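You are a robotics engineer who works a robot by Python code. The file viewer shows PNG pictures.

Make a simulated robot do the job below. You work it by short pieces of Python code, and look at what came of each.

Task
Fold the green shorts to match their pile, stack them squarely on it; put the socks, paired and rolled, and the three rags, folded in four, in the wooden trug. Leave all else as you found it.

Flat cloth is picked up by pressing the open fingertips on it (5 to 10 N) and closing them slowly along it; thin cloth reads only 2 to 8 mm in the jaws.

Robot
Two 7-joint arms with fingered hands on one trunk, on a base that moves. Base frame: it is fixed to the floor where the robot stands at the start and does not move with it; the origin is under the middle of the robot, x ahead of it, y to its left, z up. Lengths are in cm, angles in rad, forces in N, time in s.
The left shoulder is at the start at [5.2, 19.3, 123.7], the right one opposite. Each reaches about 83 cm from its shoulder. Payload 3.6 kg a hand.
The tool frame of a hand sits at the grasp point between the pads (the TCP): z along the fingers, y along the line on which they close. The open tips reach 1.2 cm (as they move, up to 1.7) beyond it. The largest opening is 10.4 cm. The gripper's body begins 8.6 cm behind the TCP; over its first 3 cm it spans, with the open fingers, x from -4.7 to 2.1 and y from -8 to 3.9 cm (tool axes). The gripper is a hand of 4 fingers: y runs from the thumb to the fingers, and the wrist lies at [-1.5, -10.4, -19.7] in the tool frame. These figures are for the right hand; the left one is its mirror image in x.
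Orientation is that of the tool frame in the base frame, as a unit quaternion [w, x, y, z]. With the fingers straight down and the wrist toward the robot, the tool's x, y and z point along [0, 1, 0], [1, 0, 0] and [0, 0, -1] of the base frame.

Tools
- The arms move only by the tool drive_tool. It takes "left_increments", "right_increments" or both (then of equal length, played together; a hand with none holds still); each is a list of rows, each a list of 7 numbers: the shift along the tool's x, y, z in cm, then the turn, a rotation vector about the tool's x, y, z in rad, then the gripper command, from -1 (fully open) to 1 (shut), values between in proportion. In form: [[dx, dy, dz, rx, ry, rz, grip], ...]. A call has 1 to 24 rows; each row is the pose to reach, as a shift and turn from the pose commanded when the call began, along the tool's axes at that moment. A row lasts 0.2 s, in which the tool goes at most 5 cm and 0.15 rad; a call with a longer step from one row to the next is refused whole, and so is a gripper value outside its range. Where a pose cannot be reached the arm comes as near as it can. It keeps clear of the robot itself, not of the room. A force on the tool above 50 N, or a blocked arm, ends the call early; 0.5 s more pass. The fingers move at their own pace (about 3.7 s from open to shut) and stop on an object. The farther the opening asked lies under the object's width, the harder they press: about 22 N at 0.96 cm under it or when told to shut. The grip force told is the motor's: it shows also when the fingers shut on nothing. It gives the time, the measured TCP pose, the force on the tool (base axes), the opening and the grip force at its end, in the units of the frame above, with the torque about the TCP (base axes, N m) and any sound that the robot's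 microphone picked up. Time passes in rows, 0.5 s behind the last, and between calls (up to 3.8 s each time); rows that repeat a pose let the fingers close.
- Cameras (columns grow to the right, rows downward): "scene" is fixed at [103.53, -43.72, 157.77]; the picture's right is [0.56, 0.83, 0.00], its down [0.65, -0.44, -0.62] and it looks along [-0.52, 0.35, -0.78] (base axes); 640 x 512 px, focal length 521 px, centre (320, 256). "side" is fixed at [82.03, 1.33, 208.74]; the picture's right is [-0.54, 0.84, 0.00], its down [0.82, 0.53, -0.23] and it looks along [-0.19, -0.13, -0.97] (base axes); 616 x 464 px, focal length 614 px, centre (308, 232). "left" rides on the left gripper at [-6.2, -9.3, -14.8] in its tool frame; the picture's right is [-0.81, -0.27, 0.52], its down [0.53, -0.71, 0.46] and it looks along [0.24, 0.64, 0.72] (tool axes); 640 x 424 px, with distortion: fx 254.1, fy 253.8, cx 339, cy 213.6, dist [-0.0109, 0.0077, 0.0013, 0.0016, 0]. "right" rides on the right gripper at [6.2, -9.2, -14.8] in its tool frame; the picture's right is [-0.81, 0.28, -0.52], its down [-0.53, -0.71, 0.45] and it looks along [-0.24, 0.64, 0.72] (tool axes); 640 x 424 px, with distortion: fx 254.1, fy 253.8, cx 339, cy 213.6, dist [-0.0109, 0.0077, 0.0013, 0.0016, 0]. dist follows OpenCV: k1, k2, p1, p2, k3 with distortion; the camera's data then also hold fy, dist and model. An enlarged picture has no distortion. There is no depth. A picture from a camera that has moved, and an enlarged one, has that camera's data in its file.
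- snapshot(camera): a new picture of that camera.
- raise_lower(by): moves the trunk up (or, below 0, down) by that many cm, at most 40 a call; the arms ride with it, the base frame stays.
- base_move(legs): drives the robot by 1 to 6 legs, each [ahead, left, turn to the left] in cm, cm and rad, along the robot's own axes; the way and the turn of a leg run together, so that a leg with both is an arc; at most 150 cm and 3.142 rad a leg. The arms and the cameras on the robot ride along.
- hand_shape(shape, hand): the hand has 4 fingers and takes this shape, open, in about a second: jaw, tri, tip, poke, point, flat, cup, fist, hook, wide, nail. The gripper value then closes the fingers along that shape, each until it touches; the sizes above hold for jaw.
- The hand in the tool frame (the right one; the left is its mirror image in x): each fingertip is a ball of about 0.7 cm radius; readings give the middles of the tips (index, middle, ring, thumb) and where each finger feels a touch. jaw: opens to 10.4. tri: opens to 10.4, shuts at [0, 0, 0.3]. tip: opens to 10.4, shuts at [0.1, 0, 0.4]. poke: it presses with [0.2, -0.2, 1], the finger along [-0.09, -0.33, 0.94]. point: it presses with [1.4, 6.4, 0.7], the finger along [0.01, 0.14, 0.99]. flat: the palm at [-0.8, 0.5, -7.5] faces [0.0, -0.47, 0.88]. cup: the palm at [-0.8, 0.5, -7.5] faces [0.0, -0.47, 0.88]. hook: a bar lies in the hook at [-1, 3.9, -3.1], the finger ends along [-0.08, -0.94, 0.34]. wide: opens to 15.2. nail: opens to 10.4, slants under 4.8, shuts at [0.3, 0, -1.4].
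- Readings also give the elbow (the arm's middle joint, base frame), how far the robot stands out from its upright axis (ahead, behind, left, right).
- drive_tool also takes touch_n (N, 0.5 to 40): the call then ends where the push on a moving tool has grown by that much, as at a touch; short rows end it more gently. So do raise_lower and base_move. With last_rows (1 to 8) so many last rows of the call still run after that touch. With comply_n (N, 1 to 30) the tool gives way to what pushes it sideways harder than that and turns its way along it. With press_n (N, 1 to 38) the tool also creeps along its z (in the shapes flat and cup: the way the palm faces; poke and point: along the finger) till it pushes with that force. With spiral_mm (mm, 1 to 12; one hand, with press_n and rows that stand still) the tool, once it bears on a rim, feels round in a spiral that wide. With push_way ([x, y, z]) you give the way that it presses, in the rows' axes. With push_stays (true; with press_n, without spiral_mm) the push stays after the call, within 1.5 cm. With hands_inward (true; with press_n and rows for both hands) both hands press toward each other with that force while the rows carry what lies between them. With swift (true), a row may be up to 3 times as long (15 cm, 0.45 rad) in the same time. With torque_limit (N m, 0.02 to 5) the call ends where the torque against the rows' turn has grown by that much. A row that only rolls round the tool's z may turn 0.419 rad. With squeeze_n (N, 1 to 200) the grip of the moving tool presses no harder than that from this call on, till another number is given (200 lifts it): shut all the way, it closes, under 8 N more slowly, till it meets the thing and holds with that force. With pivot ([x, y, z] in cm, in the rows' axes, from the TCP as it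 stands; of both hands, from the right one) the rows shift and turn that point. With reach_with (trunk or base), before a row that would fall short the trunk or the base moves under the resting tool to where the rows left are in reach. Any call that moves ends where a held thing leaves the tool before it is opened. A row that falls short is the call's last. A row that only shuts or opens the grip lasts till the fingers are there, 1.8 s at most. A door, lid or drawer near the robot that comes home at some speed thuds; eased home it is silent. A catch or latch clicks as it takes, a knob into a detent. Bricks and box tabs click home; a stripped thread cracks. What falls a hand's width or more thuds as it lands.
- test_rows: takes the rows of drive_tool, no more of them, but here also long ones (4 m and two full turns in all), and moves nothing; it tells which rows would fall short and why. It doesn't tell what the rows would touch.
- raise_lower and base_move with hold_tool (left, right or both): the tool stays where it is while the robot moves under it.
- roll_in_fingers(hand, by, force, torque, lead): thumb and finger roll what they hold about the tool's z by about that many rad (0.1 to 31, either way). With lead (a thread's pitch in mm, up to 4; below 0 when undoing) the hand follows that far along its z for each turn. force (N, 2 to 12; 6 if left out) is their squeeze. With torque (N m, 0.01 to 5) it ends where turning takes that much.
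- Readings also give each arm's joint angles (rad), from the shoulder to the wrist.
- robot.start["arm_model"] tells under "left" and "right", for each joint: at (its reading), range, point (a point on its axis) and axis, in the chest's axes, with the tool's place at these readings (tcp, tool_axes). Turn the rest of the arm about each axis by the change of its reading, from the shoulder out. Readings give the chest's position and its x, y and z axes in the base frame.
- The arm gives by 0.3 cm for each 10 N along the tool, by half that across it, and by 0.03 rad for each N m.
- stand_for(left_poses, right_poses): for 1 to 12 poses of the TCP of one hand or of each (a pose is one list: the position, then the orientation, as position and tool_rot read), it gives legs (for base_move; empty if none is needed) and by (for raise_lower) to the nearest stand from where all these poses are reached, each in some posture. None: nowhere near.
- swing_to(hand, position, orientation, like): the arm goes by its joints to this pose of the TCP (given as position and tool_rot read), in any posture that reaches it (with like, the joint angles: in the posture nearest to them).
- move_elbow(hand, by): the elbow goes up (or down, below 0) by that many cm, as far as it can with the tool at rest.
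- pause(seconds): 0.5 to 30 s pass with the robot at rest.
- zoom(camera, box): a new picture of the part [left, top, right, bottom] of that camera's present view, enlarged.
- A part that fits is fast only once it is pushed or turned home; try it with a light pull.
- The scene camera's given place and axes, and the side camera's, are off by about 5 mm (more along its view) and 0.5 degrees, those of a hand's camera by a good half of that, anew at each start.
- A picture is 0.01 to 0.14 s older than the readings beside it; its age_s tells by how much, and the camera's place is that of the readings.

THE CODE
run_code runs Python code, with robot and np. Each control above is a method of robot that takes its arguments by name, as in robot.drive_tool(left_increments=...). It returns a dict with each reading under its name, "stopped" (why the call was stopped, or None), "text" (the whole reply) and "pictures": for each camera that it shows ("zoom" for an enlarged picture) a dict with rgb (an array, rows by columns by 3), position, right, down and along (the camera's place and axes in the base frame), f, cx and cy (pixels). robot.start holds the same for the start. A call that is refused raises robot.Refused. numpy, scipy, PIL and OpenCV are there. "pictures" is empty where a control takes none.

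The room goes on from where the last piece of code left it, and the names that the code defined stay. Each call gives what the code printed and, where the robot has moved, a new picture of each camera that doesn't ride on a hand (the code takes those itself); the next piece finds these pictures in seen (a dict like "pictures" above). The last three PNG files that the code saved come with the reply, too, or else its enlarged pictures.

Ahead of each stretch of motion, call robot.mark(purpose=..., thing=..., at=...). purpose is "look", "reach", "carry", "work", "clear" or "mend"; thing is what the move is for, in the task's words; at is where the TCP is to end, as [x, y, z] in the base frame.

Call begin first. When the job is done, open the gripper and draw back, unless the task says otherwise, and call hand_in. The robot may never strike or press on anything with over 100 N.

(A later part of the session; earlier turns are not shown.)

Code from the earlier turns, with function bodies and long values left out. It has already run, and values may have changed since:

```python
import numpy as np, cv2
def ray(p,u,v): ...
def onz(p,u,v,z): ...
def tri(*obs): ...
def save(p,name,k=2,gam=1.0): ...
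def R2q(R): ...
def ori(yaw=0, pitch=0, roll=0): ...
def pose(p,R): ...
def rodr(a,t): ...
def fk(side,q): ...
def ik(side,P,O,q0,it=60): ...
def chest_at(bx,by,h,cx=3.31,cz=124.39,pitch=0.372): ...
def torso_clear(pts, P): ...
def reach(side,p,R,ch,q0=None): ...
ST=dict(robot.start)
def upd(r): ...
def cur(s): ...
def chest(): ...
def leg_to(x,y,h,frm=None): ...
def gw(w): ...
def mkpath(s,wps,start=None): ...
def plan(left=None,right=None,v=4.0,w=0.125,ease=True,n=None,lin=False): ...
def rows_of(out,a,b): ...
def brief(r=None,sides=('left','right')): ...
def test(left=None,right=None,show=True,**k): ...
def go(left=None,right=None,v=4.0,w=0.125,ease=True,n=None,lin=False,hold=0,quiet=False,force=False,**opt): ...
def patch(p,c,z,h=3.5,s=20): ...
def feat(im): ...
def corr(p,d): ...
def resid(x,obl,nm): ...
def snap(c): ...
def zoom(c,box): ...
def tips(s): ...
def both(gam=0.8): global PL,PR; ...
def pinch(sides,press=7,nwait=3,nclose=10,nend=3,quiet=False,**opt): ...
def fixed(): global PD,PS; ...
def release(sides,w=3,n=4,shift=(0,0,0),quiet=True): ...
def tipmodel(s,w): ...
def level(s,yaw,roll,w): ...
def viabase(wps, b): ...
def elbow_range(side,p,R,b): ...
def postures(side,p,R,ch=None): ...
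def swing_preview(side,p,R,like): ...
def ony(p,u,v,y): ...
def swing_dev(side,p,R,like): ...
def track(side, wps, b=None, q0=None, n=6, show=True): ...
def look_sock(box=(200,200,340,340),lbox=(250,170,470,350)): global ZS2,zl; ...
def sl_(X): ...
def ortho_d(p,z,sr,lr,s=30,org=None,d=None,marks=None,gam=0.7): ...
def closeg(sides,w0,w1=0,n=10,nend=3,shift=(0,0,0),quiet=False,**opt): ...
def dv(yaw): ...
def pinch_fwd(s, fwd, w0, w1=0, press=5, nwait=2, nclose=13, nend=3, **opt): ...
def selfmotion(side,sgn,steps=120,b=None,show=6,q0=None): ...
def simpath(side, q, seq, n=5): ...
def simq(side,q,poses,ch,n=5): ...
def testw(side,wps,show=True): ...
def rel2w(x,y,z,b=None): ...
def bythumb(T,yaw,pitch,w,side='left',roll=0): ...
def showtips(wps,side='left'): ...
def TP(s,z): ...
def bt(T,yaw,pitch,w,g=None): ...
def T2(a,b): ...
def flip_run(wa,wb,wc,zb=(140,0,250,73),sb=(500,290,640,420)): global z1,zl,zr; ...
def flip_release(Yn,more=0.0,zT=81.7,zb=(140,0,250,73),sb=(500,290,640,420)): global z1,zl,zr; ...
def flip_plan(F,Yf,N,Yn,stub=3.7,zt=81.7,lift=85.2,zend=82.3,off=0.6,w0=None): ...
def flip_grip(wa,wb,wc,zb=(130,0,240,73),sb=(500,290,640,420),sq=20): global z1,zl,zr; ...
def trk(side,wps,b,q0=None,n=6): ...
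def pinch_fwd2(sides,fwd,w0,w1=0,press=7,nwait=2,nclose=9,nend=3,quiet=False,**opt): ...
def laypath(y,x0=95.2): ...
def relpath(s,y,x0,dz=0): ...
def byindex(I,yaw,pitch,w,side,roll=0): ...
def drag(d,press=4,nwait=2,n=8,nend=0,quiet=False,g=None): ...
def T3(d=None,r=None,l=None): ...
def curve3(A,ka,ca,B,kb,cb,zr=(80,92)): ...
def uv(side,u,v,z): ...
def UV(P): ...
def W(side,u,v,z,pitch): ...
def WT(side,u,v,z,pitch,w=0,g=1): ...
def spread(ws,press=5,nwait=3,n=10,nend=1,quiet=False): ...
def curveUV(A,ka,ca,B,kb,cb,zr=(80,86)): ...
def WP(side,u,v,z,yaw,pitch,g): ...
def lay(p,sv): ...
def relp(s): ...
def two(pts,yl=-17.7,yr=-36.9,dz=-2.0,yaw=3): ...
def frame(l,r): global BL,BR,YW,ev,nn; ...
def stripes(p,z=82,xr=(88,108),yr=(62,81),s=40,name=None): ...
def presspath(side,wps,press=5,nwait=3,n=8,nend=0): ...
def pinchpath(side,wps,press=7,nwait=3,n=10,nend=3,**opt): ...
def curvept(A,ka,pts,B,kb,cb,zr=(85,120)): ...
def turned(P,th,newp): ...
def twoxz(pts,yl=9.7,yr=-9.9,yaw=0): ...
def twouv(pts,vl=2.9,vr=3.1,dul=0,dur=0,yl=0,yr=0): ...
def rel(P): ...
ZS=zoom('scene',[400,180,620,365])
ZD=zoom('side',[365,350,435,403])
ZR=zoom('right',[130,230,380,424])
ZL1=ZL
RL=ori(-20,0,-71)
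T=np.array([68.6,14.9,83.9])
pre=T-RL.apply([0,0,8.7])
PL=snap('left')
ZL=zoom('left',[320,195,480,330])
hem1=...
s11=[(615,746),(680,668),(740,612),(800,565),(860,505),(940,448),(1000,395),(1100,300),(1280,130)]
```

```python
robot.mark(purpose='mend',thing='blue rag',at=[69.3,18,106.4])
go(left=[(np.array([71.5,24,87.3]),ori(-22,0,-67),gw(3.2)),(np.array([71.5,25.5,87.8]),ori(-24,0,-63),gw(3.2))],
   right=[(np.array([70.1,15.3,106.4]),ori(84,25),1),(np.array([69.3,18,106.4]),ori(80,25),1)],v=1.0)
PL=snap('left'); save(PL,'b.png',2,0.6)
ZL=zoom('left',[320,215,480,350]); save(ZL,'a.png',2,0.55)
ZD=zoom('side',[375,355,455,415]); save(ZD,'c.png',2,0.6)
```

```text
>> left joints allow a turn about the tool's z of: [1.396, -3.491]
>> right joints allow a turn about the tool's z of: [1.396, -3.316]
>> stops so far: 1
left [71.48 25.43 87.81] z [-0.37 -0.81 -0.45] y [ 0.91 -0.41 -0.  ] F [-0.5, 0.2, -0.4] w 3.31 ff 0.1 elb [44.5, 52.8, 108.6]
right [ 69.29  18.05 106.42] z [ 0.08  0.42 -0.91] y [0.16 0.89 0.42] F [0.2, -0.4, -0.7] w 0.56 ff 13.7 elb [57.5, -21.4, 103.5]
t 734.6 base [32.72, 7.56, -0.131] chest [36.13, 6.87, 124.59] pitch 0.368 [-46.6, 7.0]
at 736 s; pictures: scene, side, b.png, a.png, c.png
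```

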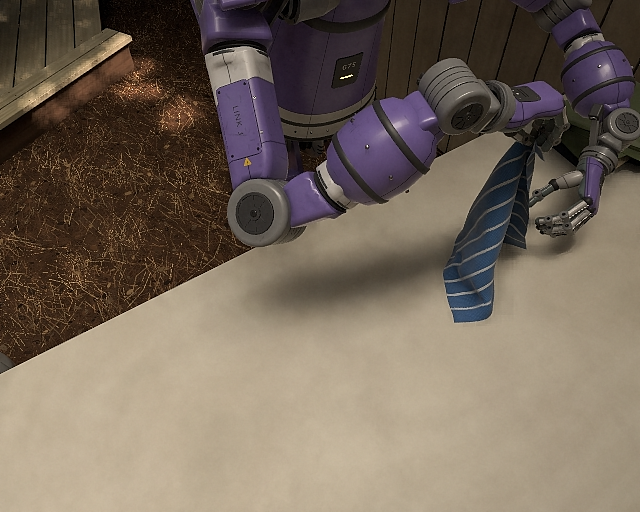

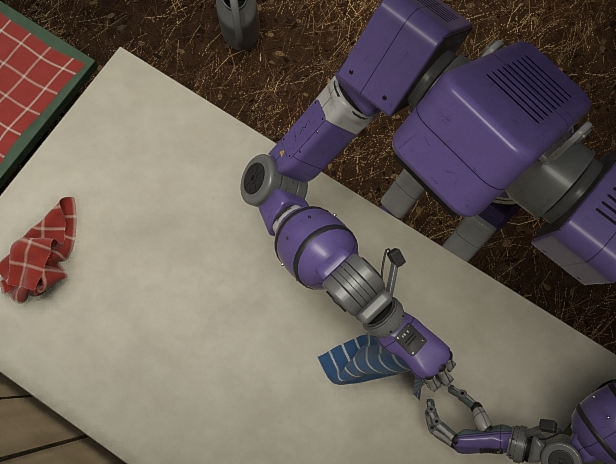

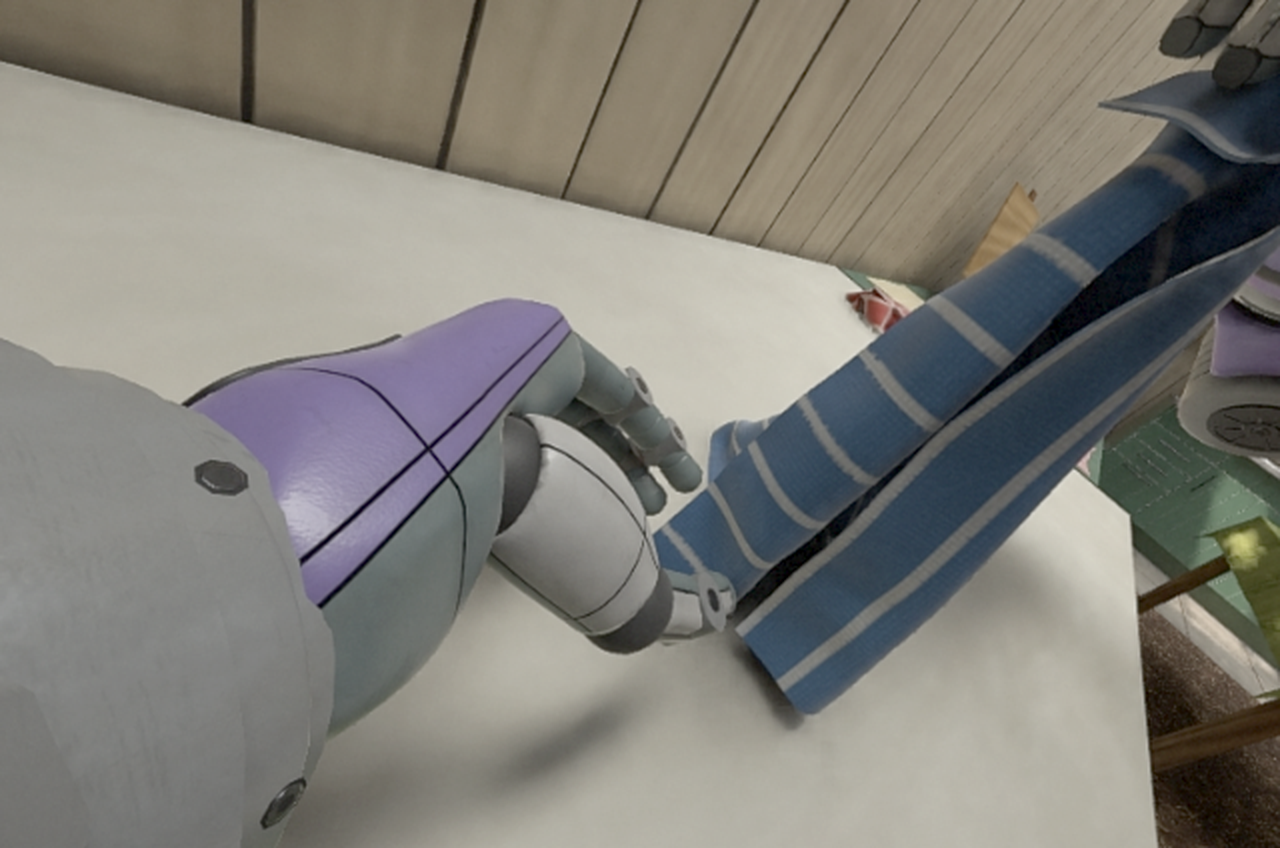

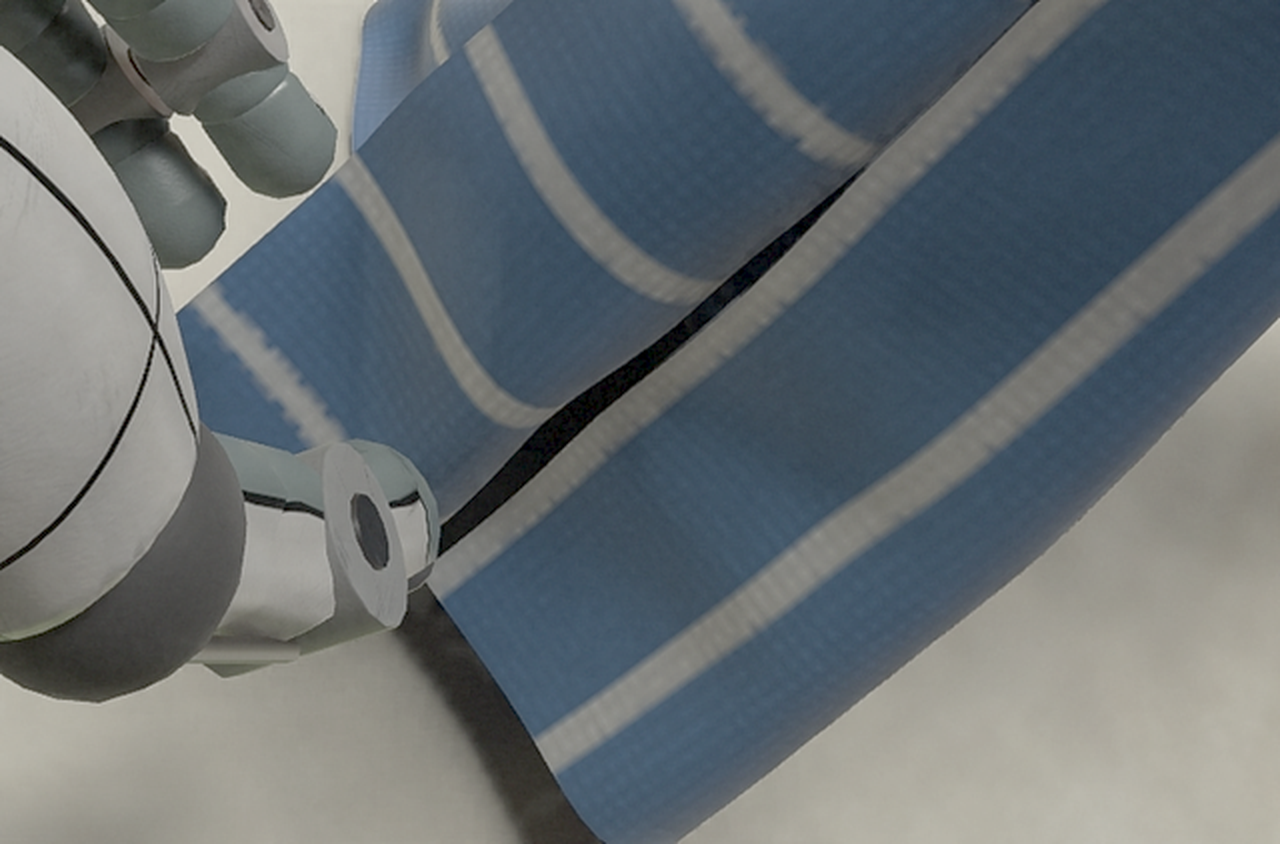

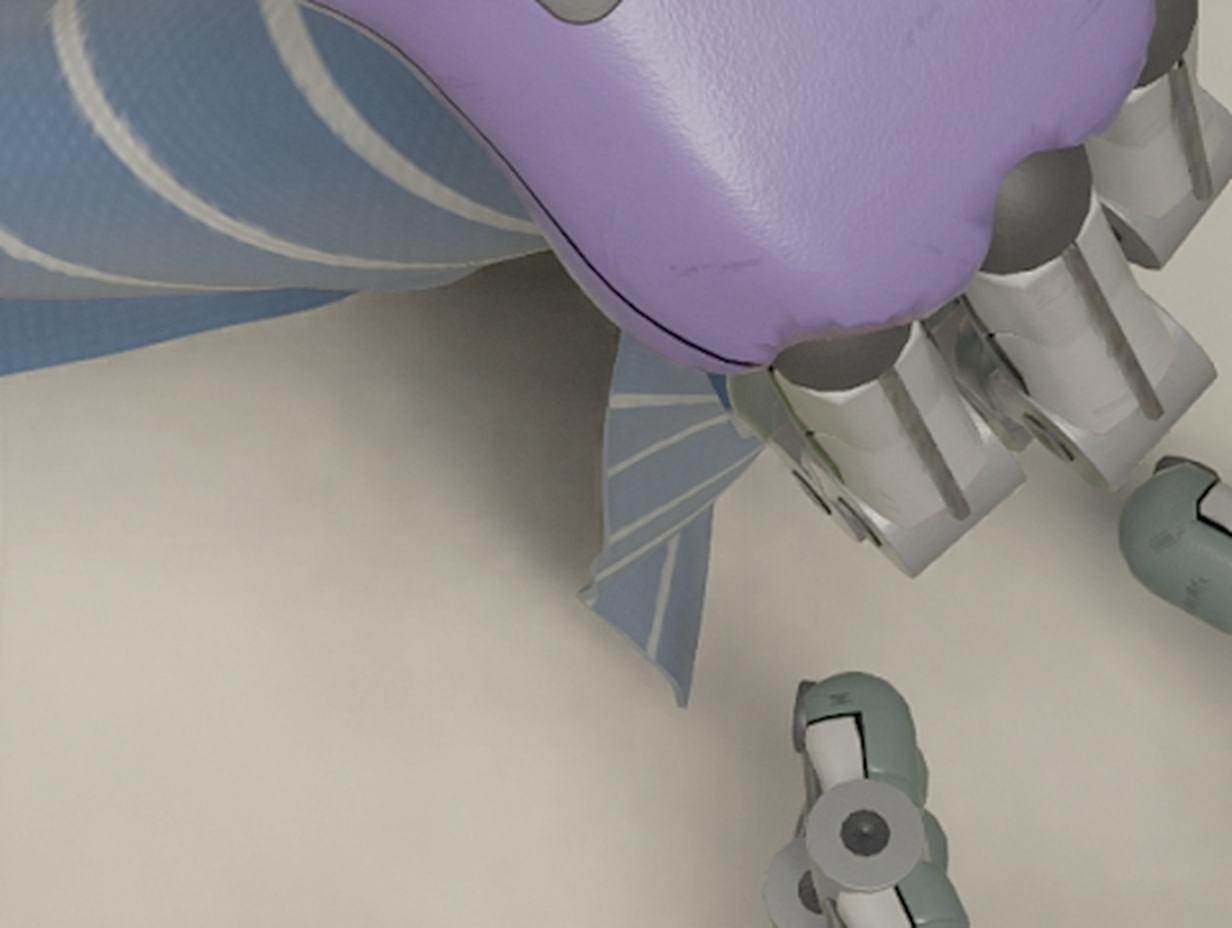

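```python
PR=snap('right'); ZR=zoom('right',[120,270,340,424]); save(ZR,'a.png',2,0.6)
for z in (81,81.3,81.6): print(z,[onz(PL,a/2,b/2,z).round(1) for a,b in[(735,628),(781,686),(800,711),(815,714)]])
for yaw in (25,35,45):
    print(yaw)
    R_=ori(yaw,0,-70); T=np.array([65.3,19.3,84.2])
    track('left',[(np.array([66,26,88]),ori((yaw-24)/2,0,-66)),(T-R_.apply([0,0,5]),R_),(T,R_)])
    test(left=[(np.array([66,26,88]),ori((yaw-24)/2,0,-66)),(T-R_.apply([0,0,5]),R_),(T,R_)])
    print('wrist',(T+R_.apply([1.5,-10.4,-19.7])).round(1))
```

```text
81 [array([68.1, 19.4, 81. ]), array([64.9, 19.2, 81. ]), array([63.6, 19.2, 81. ]), array([63. , 18.5, 81. ])]
81.3 [array([68.1, 19.7, 81.3]), array([64.9, 19.5, 81.3]), array([63.6, 19.5, 81.3]), array([63.1, 18.8, 81.3])]
81.6 [array([68.1, 20. , 81.6]), array([64.9, 19.8, 81.6]), array([63.7, 19.8, 81.6]), array([63.1, 19.1, 81.6])]
25
[66 26 88] err 0.0 [-0.5   0.95  0.14  1.98  2.65 -0.44 -0.73] elb [ 32.  53. 110.] marg 0.21
[63. 24. 86.] err 0.0 [-0.59  0.44  0.12  2.11  2.59 -0.23 -0.92] elb [ 21.  42. 105.] marg 0.27
[65. 19. 84.] err 0.0 [-0.46  0.41 -0.02  2.07  2.54 -0.13 -0.95] elb [ 23.  40. 102.] marg 0.32
N 10 | every row is in reach
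wrist [47.8 32.1 89.5]
35
[66 26 88] err 0.0 [-0.54  0.89  0.16  2.03  2.65 -0.36 -0.74] elb [ 31.  52. 110.] marg 0.22
[63. 23. 86.] err 0.0 [-0.63  0.22  0.13  2.16  2.54 -0.17 -0.98] elb [ 18.  36. 105.] marg 0.32
[65. 19. 84.] err 0.0 [-0.49  0.19  0.01  2.1   2.49 -0.08 -1.02] elb [ 20.  34. 102.] marg 0.37
N 11 | every row is in reach
wrist [45.9 28.9 89.5]
45
[66 26 88] err 0.0 [-0.57  0.83  0.17  2.07  2.64 -0.29 -0.75] elb [ 29.  51. 109.] marg 0.22
[62. 23. 86.] err 0.0 [-0.65 -0.04  0.13  2.19  2.47 -0.16 -1.06] elb [ 16.  28. 105.] marg 0.32
[65. 19. 84.] err 0.0 [-0.52 -0.06  0.05  2.12  2.43 -0.08 -1.09] elb [ 18.  27. 102.] marg 0.34
N 13 | left hand would fall short: row 13 (row 13: the arm would meet the robot's body; short by 1.7 cm and 0.0 rad; another posture of the arm reaches the last pose; with reach_with the robot looks for a place from which the rows are in reach)
wrist [44.5 25.4 89.5]
at 736 s; pictures: scene, side, a.png
```

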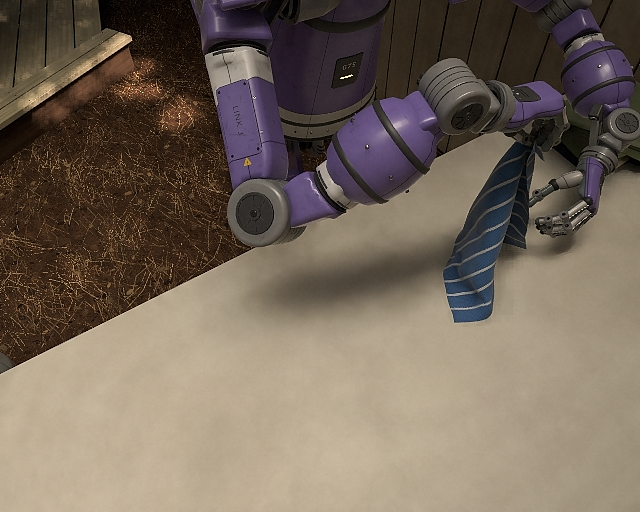

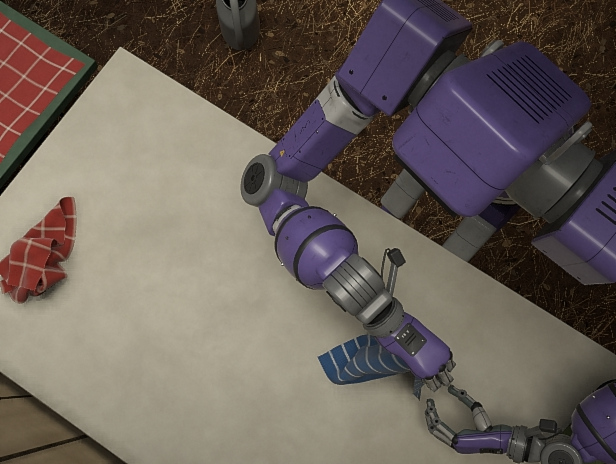

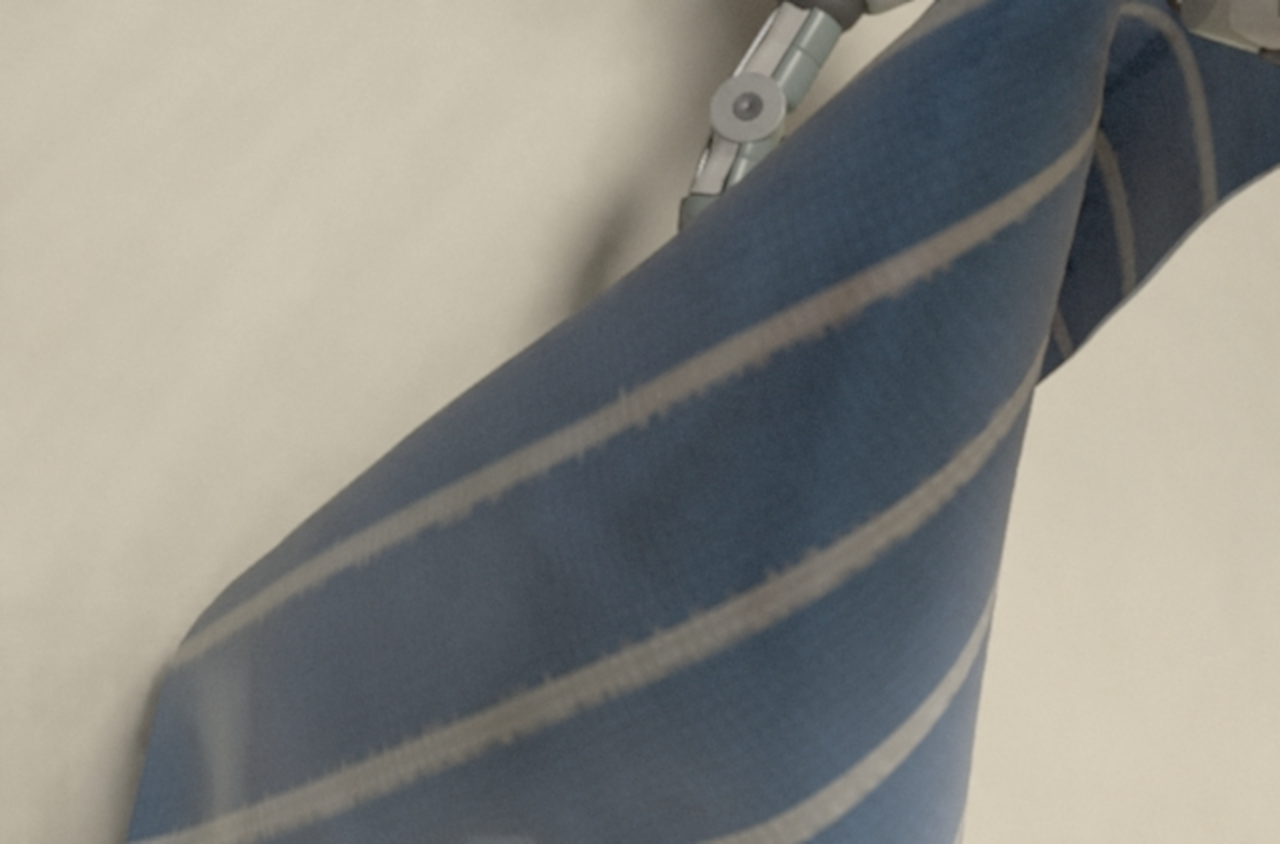

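```python
robot.mark(purpose='reach',thing='blue rag',at=[64.3,18.2,84.2])
r=upd(robot.base_move(legs=[leg_to(18.7,8.5,-0.131)],hold_tool='right')); brief(r)
RL=ori(42,0,-70); T=np.array([64.3,18.2,84.2]); pre=T-RL.apply([0,0,6.5]); print(pre)
wl=[(np.array([58.5,25,87.3]),ori(10,0,-66),gw(4)),(pre,RL,gw(4.4))]
track('left',wl+[(T,RL)])
go(left=wl,v=2.5)
both(0.6)
ZL=zoom('left',[310,200,510,370]); save(ZL,'c.png',2,0.55)
```

```text
>> stops so far: 1
left [57.23 26.39 87.81] z [-0.37 -0.81 -0.45] y [ 0.91 -0.41 -0.  ] F [-0.2, -0.1, -0.3] w 3.31 ff 0.0 elb [30.2, 53.8, 108.5]
right [ 69.07  17.99 106.41] z [ 0.08  0.42 -0.91] y [0.16 0.89 0.42] F [0.2, -0.4, -0.7] w 0.56 ff 13.5 elb [47.4, -17.1, 107.8]
t 739.1 base [18.76, 8.51, -0.134] chest [21.85, 7.89, 124.6] pitch 0.368 [-46.6, 7.0]
[60.21294889 22.73913011 86.42313093]
[58. 25. 87.] err 0.0 [-0.24  0.93 -0.07  1.96  2.57 -0.19 -0.59] elb [ 21.  53. 107.] marg 0.3
[60. 23. 86.] err 0.0 [-0.25  0.39 -0.08  2.1   2.39  0.27 -0.72] elb [14. 40. 99.] marg 0.41
[64. 18. 84.] err 0.0 [-0.06  0.3  -0.2   1.95  2.36  0.32 -0.76] elb [18. 37. 95.] marg 0.51
>> left joints allow a turn about the tool's z of: [0.175, -0.524]
>> stops so far: 1
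left [60.2  22.69 86.45] z [ 0.63 -0.7  -0.34] y [0.74 0.67 0.01] F [0.3, -0.3, -0.6] w 4.28 ff 0.0 elb [14.6, 42.2, 99.2]
t 741.9 base [18.75, 8.52, -0.134] chest [21.83, 7.9, 124.56] pitch 0.368 [-46.6, 7.0]
at 743 s; pictures: scene, side, a.png, b.png, c.png
```

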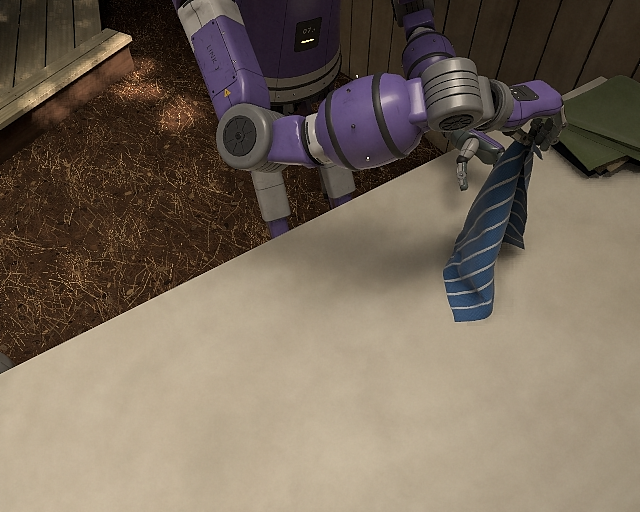

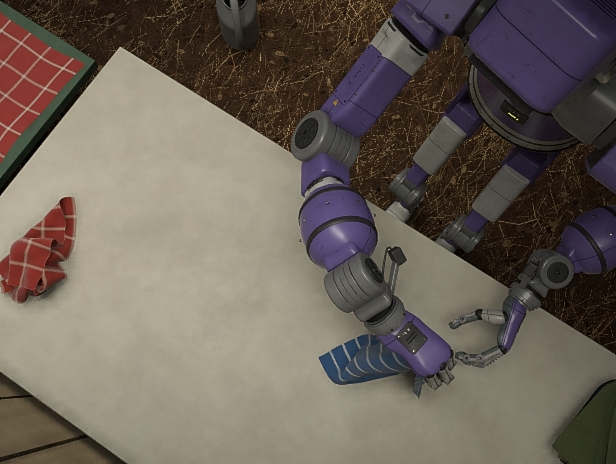

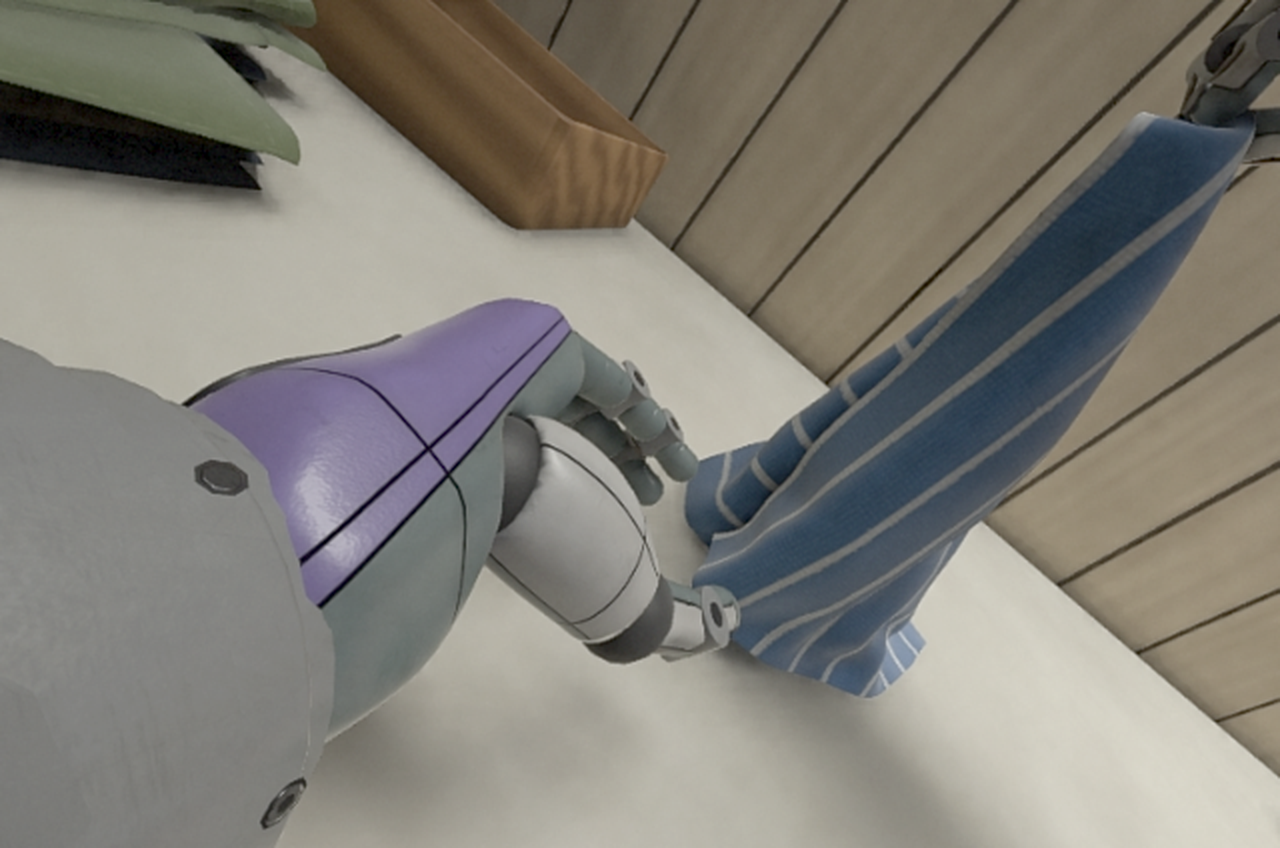

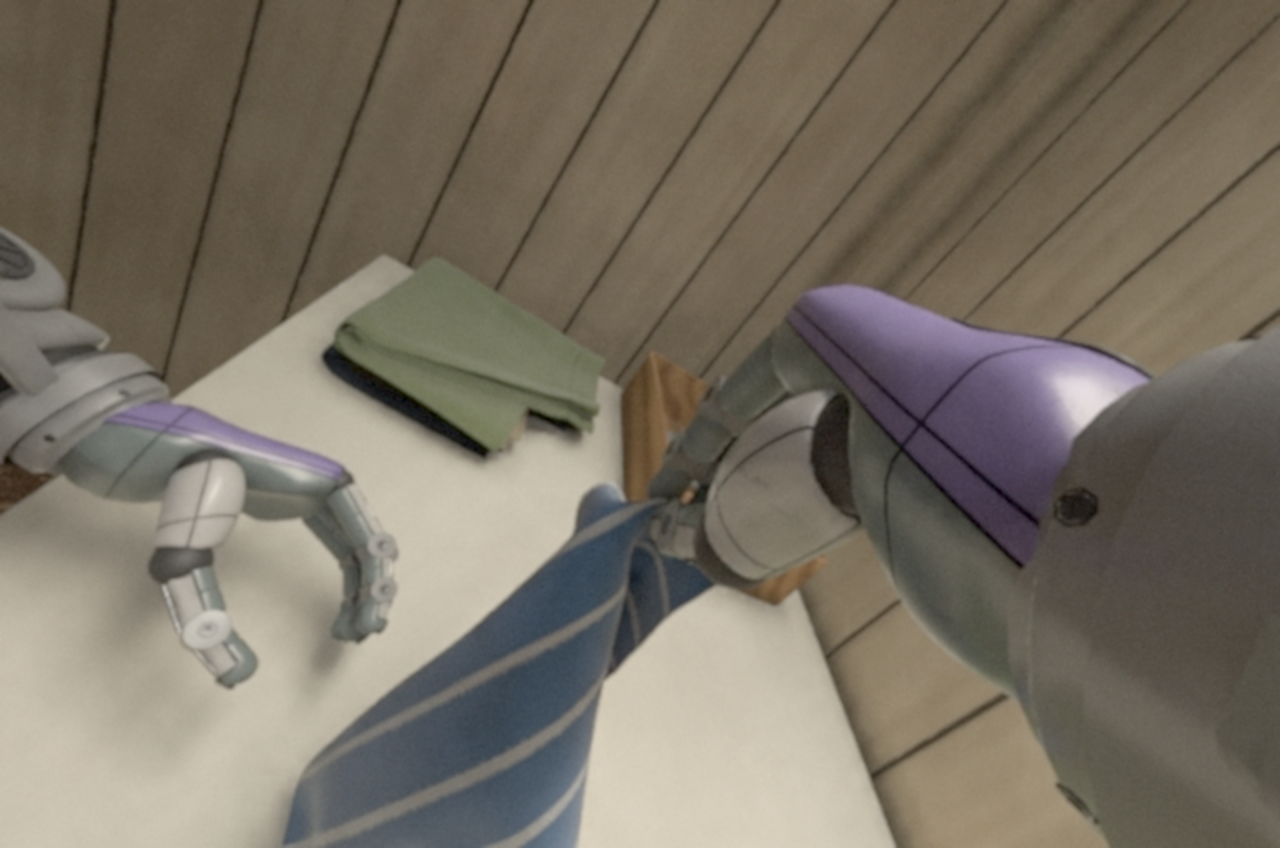

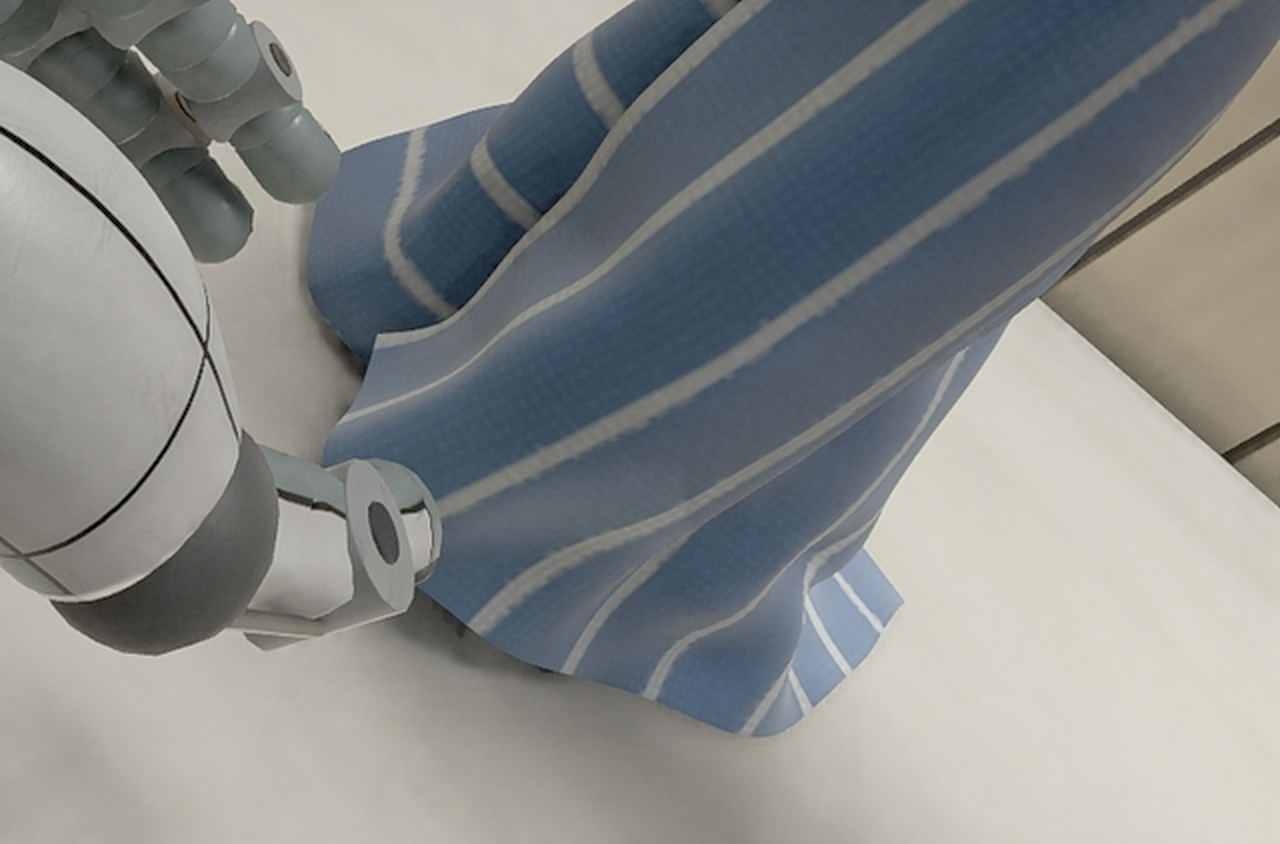

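```python
for z in (81,81.3,81.6): print(z,[onz(ZL,a/2,b/2,z).round(1) for a,b in[(378,334),(343,420),(325,455)]])
s2R=[(303,778),(360,735),(430,693),(520,650),(580,620),(620,598)]
print('s2'); S2=curvept(ZL,2,[(445,508),(500,478),(560,450),(620,420),(690,380),(760,335)],PR,2,s2R,(80,100))
s3R=[(290,844),(370,812),(450,785),(530,745),(590,700),(607,680)]
print('s3'); S3=curvept(ZL,2,[(478,630),(530,580),(600,545),(680,510),(780,455)],PR,2,s3R,(80,100))
# hem and s1, assuming x as at their ends
for nm,pts,x0 in (('hem',[(410,331),(460,311),(510,255),(580,185)],67.95),('s1',[(390,398),(450,372),(510,328),(600,272),(670,212)],64.85)):
    for a,b in pts:
        o,d=ray(ZL,a/2,b/2); print(nm,(o+d*(x0-o[0])/d[0]).round(2))
```

```text
81 [array([69.1, 19.8, 81. ]), array([65.9, 19.8, 81. ]), array([64.7, 19.8, 81. ])]
81.3 [array([68.6, 19.9, 81.3]), array([65.5, 19.9, 81.3]), array([64.4, 19.9, 81.3])]
81.6 [array([68.2, 20. , 81.6]), array([65.2, 20. , 81.6]), array([64. , 20. , 81.6])]
s2
[63.35 18.07 83.04] 0.2
[63.45 17.85 84.25] 0.1
[63.52 17.56 85.46] 0.1
[63.58 17.32 86.65] 0.2
[63.72 17.09 88.01] 0.1
[63.9  16.91 89.34] 0.3
s3
[63.71 15.68 81.08] 5.5
[64.21 15.63 82.39] 0.2
[64.37 15.33 83.91] 0.3
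[64.5  14.94 85.52] 0.3
[64.82 14.57 87.5 ] 0.1
hem [67.95 19.68 82.36]
hem [67.95 19.29 83.55]
hem [67.95 19.46 85.33]
hem [67.95 19.57 87.5 ]
s1 [64.85 19.78 82.97]
s1 [64.85 19.41 84.3 ]
s1 [64.85 19.31 85.86]
s1 [64.85 19.03 87.86]
s1 [64.85 19.04 89.53]
at 743 s; pictures: none, as the robot has not moved
```

```python
RL=ori(40,0,-74); T=np.array([64.75,18.65,84.35])-RL.apply([0,0,0.35])
print(T.round(2),(T+RL.apply(tipmodel('left',4.2))).round(2))
robot.mark(purpose='reach',thing='blue rag',at=T.round(1).tolist())
go(left=[(T,RL,gw(4.2))],v=1.4,quiet=True)
ZL0=zoom('left',[290,200,470,340]); save(ZL0,'a.png',2,0.55)
closeg(['left'],4.2,0,n=11,nend=3,shift=RL.apply([0,0,0.3]),squeeze_n=13)
print(np.round(ST['left_fingertips'],2))
ZL=zoom('left',[290,200,470,340]); save(ZL,'b.png',2,0.55)
ZR=zoom('right',[100,300,260,424]); save(ZR,'c.png',2,0.6)
```

```text
[64.53 18.91 84.45] [[67.08 20.31 84.94]
 [66.77 20.68 83.26]
 [66.3  21.31 81.84]
 [62.5  16.9  84.38]]
>> left_mean force: [-0.3, -0.01, -0.57]
>> right_mean force: [0.2, -0.44, -0.79]
>> left joints allow a turn about the tool's z of: [0.175, -0.524]
>> stops so far: 1
left [64.71 18.78 84.33] z [ 0.62 -0.73 -0.27] y [ 0.76  0.65 -0.  ] F [-0.2, -0.3, -0.7] w 0.86 ff 13.3 elb [18.2, 37.2, 95.4]
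t 747.8 base [18.75, 8.52, -0.134] chest [21.83, 7.89, 124.56] pitch 0.368 [-46.6, 7.0]
[[-0.56  0.9   0.32]
 [ 1.07  0.94  0.16]
 [ 2.77  0.68  0.06]
 [-0.21 -0.42 -0.06]]
at 748 s; pictures: scene, side, a.png, b.png, c.png
```

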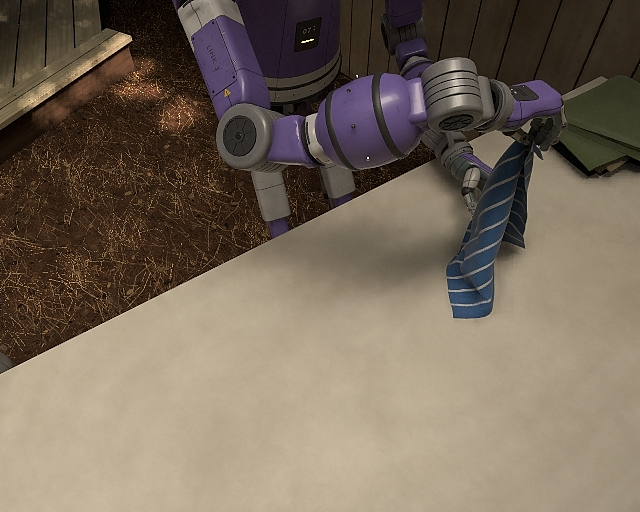

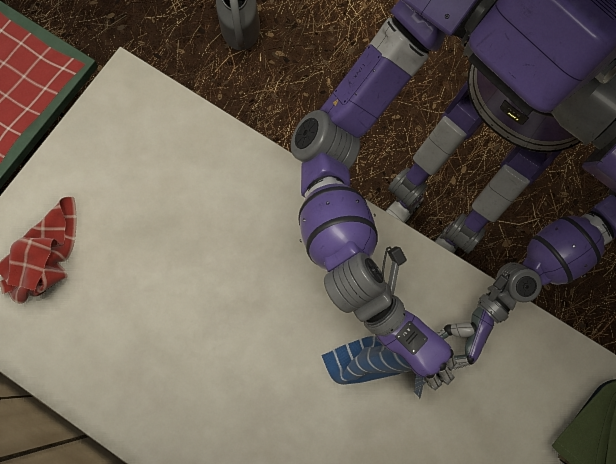

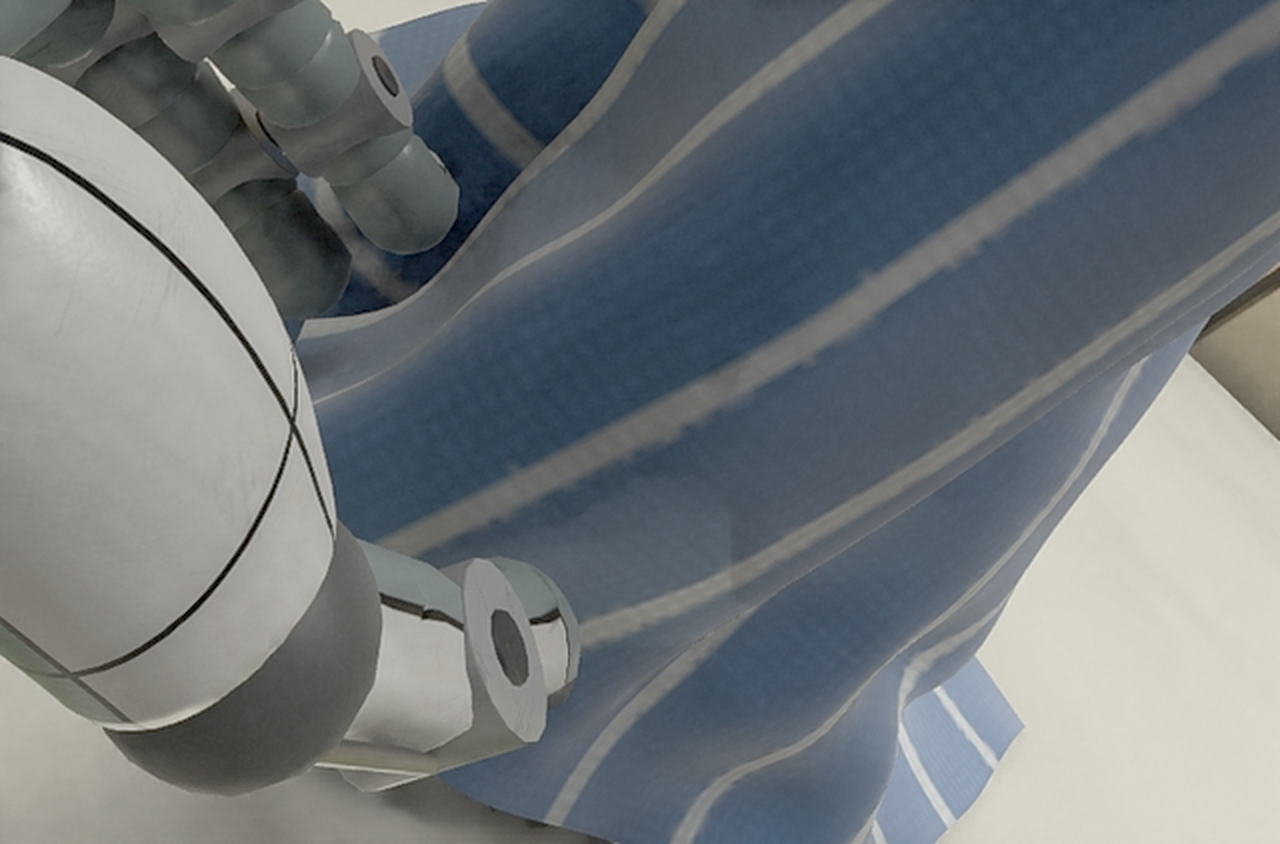

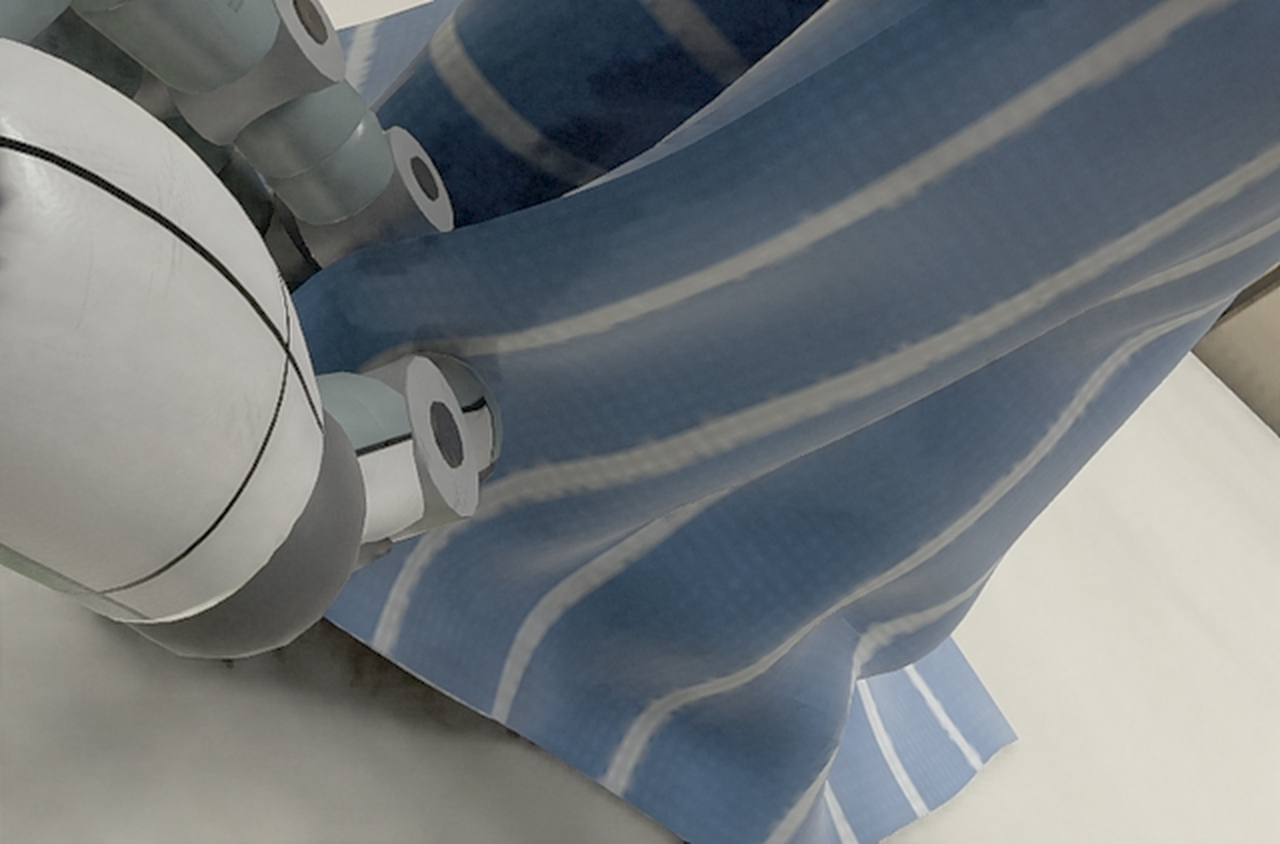

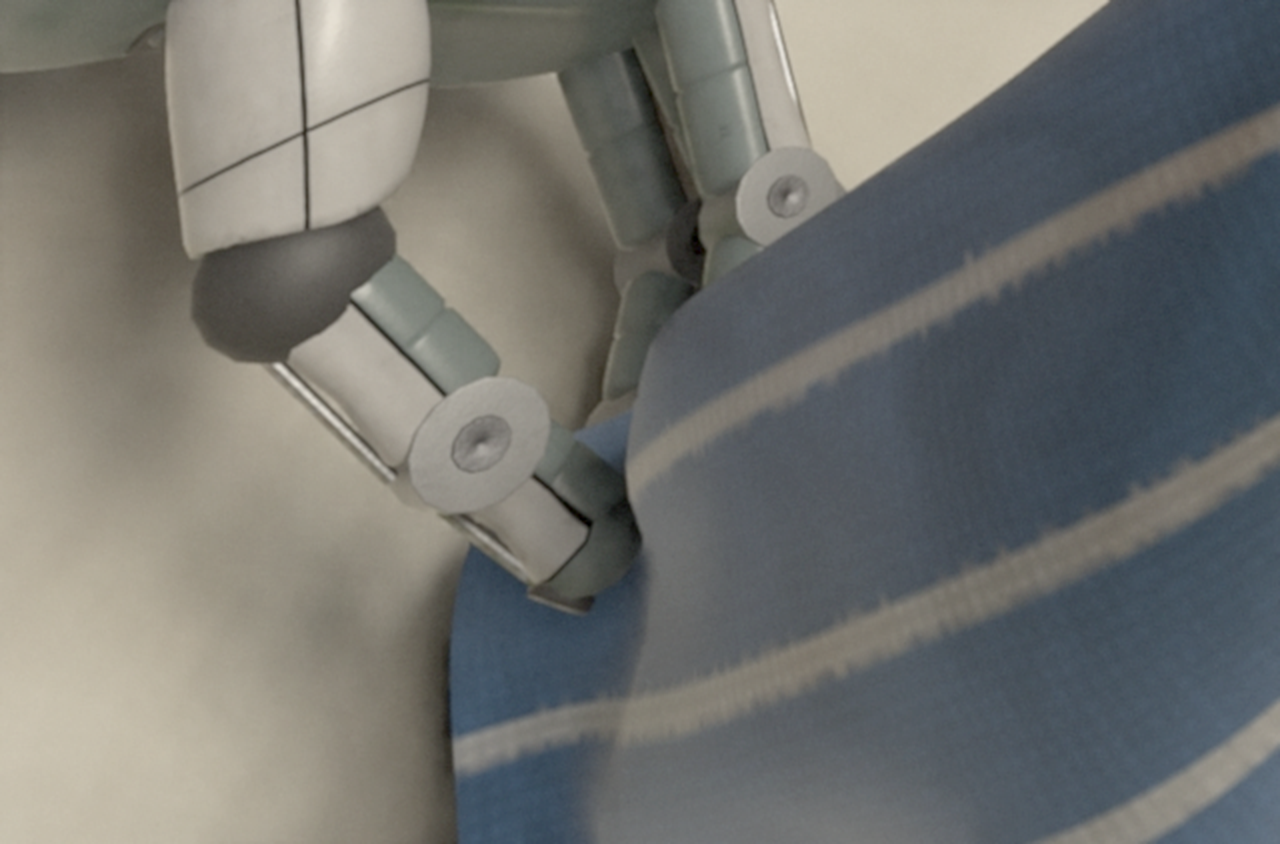

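```python
wr=[(np.array([71,11.2,108.8]),ori(62,22),1),(np.array([74,3.2,110]),ori(42,19),1),(np.array([77,-4.8,109.5]),ori(20,15),1),(np.array([79.7,-11,108.8]),ori(0,12),1)]
wl=[(np.array([68,19,89.]),ori(30,3,-62),1),(np.array([72.5,18,95]),ori(18,6,-45),1),(np.array([77,15,101]),ori(8,9,-26),1),(np.array([79.7,10.6,105.8]),ori(0,12,-10),1)]
print([np.linalg.norm(a[0]-b[0]).round(1) for a,b in zip(wl,wr)])
track('right',wr); track('left',wl); print(test(wl,wr,v=2.6))
```

```text
[np.float64(21.5), np.float64(21.1), np.float64(21.5), np.float64(21.8)]
[ 71.  11. 109.] err 0.0 [ 1.35  0.29 -0.77  1.71  1.19 -1.15 -0.2 ] elb [ 46. -22. 109.] marg 0.69
[ 74.   3. 110.] err 0.0 [ 1.36  0.41 -0.72  1.8   0.97 -1.22  0.11] elb [ 45. -26. 110.] marg 0.71
[ 77.  -5. 110.] err 0.0 [ 1.37  0.47 -0.71  1.79  0.74 -1.35  0.38] elb [ 45. -27. 110.] marg 0.66
[ 80. -11. 109.] err 0.0 [ 1.41  0.46 -0.71  1.68  0.55 -1.46  0.59] elb [ 45. -27. 111.] marg 0.54
[68. 19. 89.] err 0.0 [ 0.24  0.85 -0.51  2.05  2.7   0.54 -0.73] elb [ 29.  49. 102.] marg 0.16
[72. 18. 95.] err 0.6 [ 2.16  0.97 -2.53  2.09  2.82  0.76 -0.07] elb [ 49.  49. 126.] marg 0.04
[ 77  15 101] err 5.7 [ 2.31  0.87 -2.53  1.94  2.82  0.53 -0.23] elb [ 50.  46. 129.] marg 0.04
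[ 80.  11. 106.] err 9.3 [ 2.4   0.69 -2.53  1.78  2.82  0.35 -0.3 ] elb [ 52.  42. 133.] marg 0.04
N 14 | left hand would fall short: row 8, 9, 10, 11, 12, 13, 14 (row 8: joint 3, 5 at its end (1 is at the shoulder); short by 2.5 cm and 0.105 rad; the last pose is in reach with the trunk moved by -5.0 cm; with reach_with the robot looks for a place from which the rows are in reach)
False
at 748 s; pictures: scene, side
```

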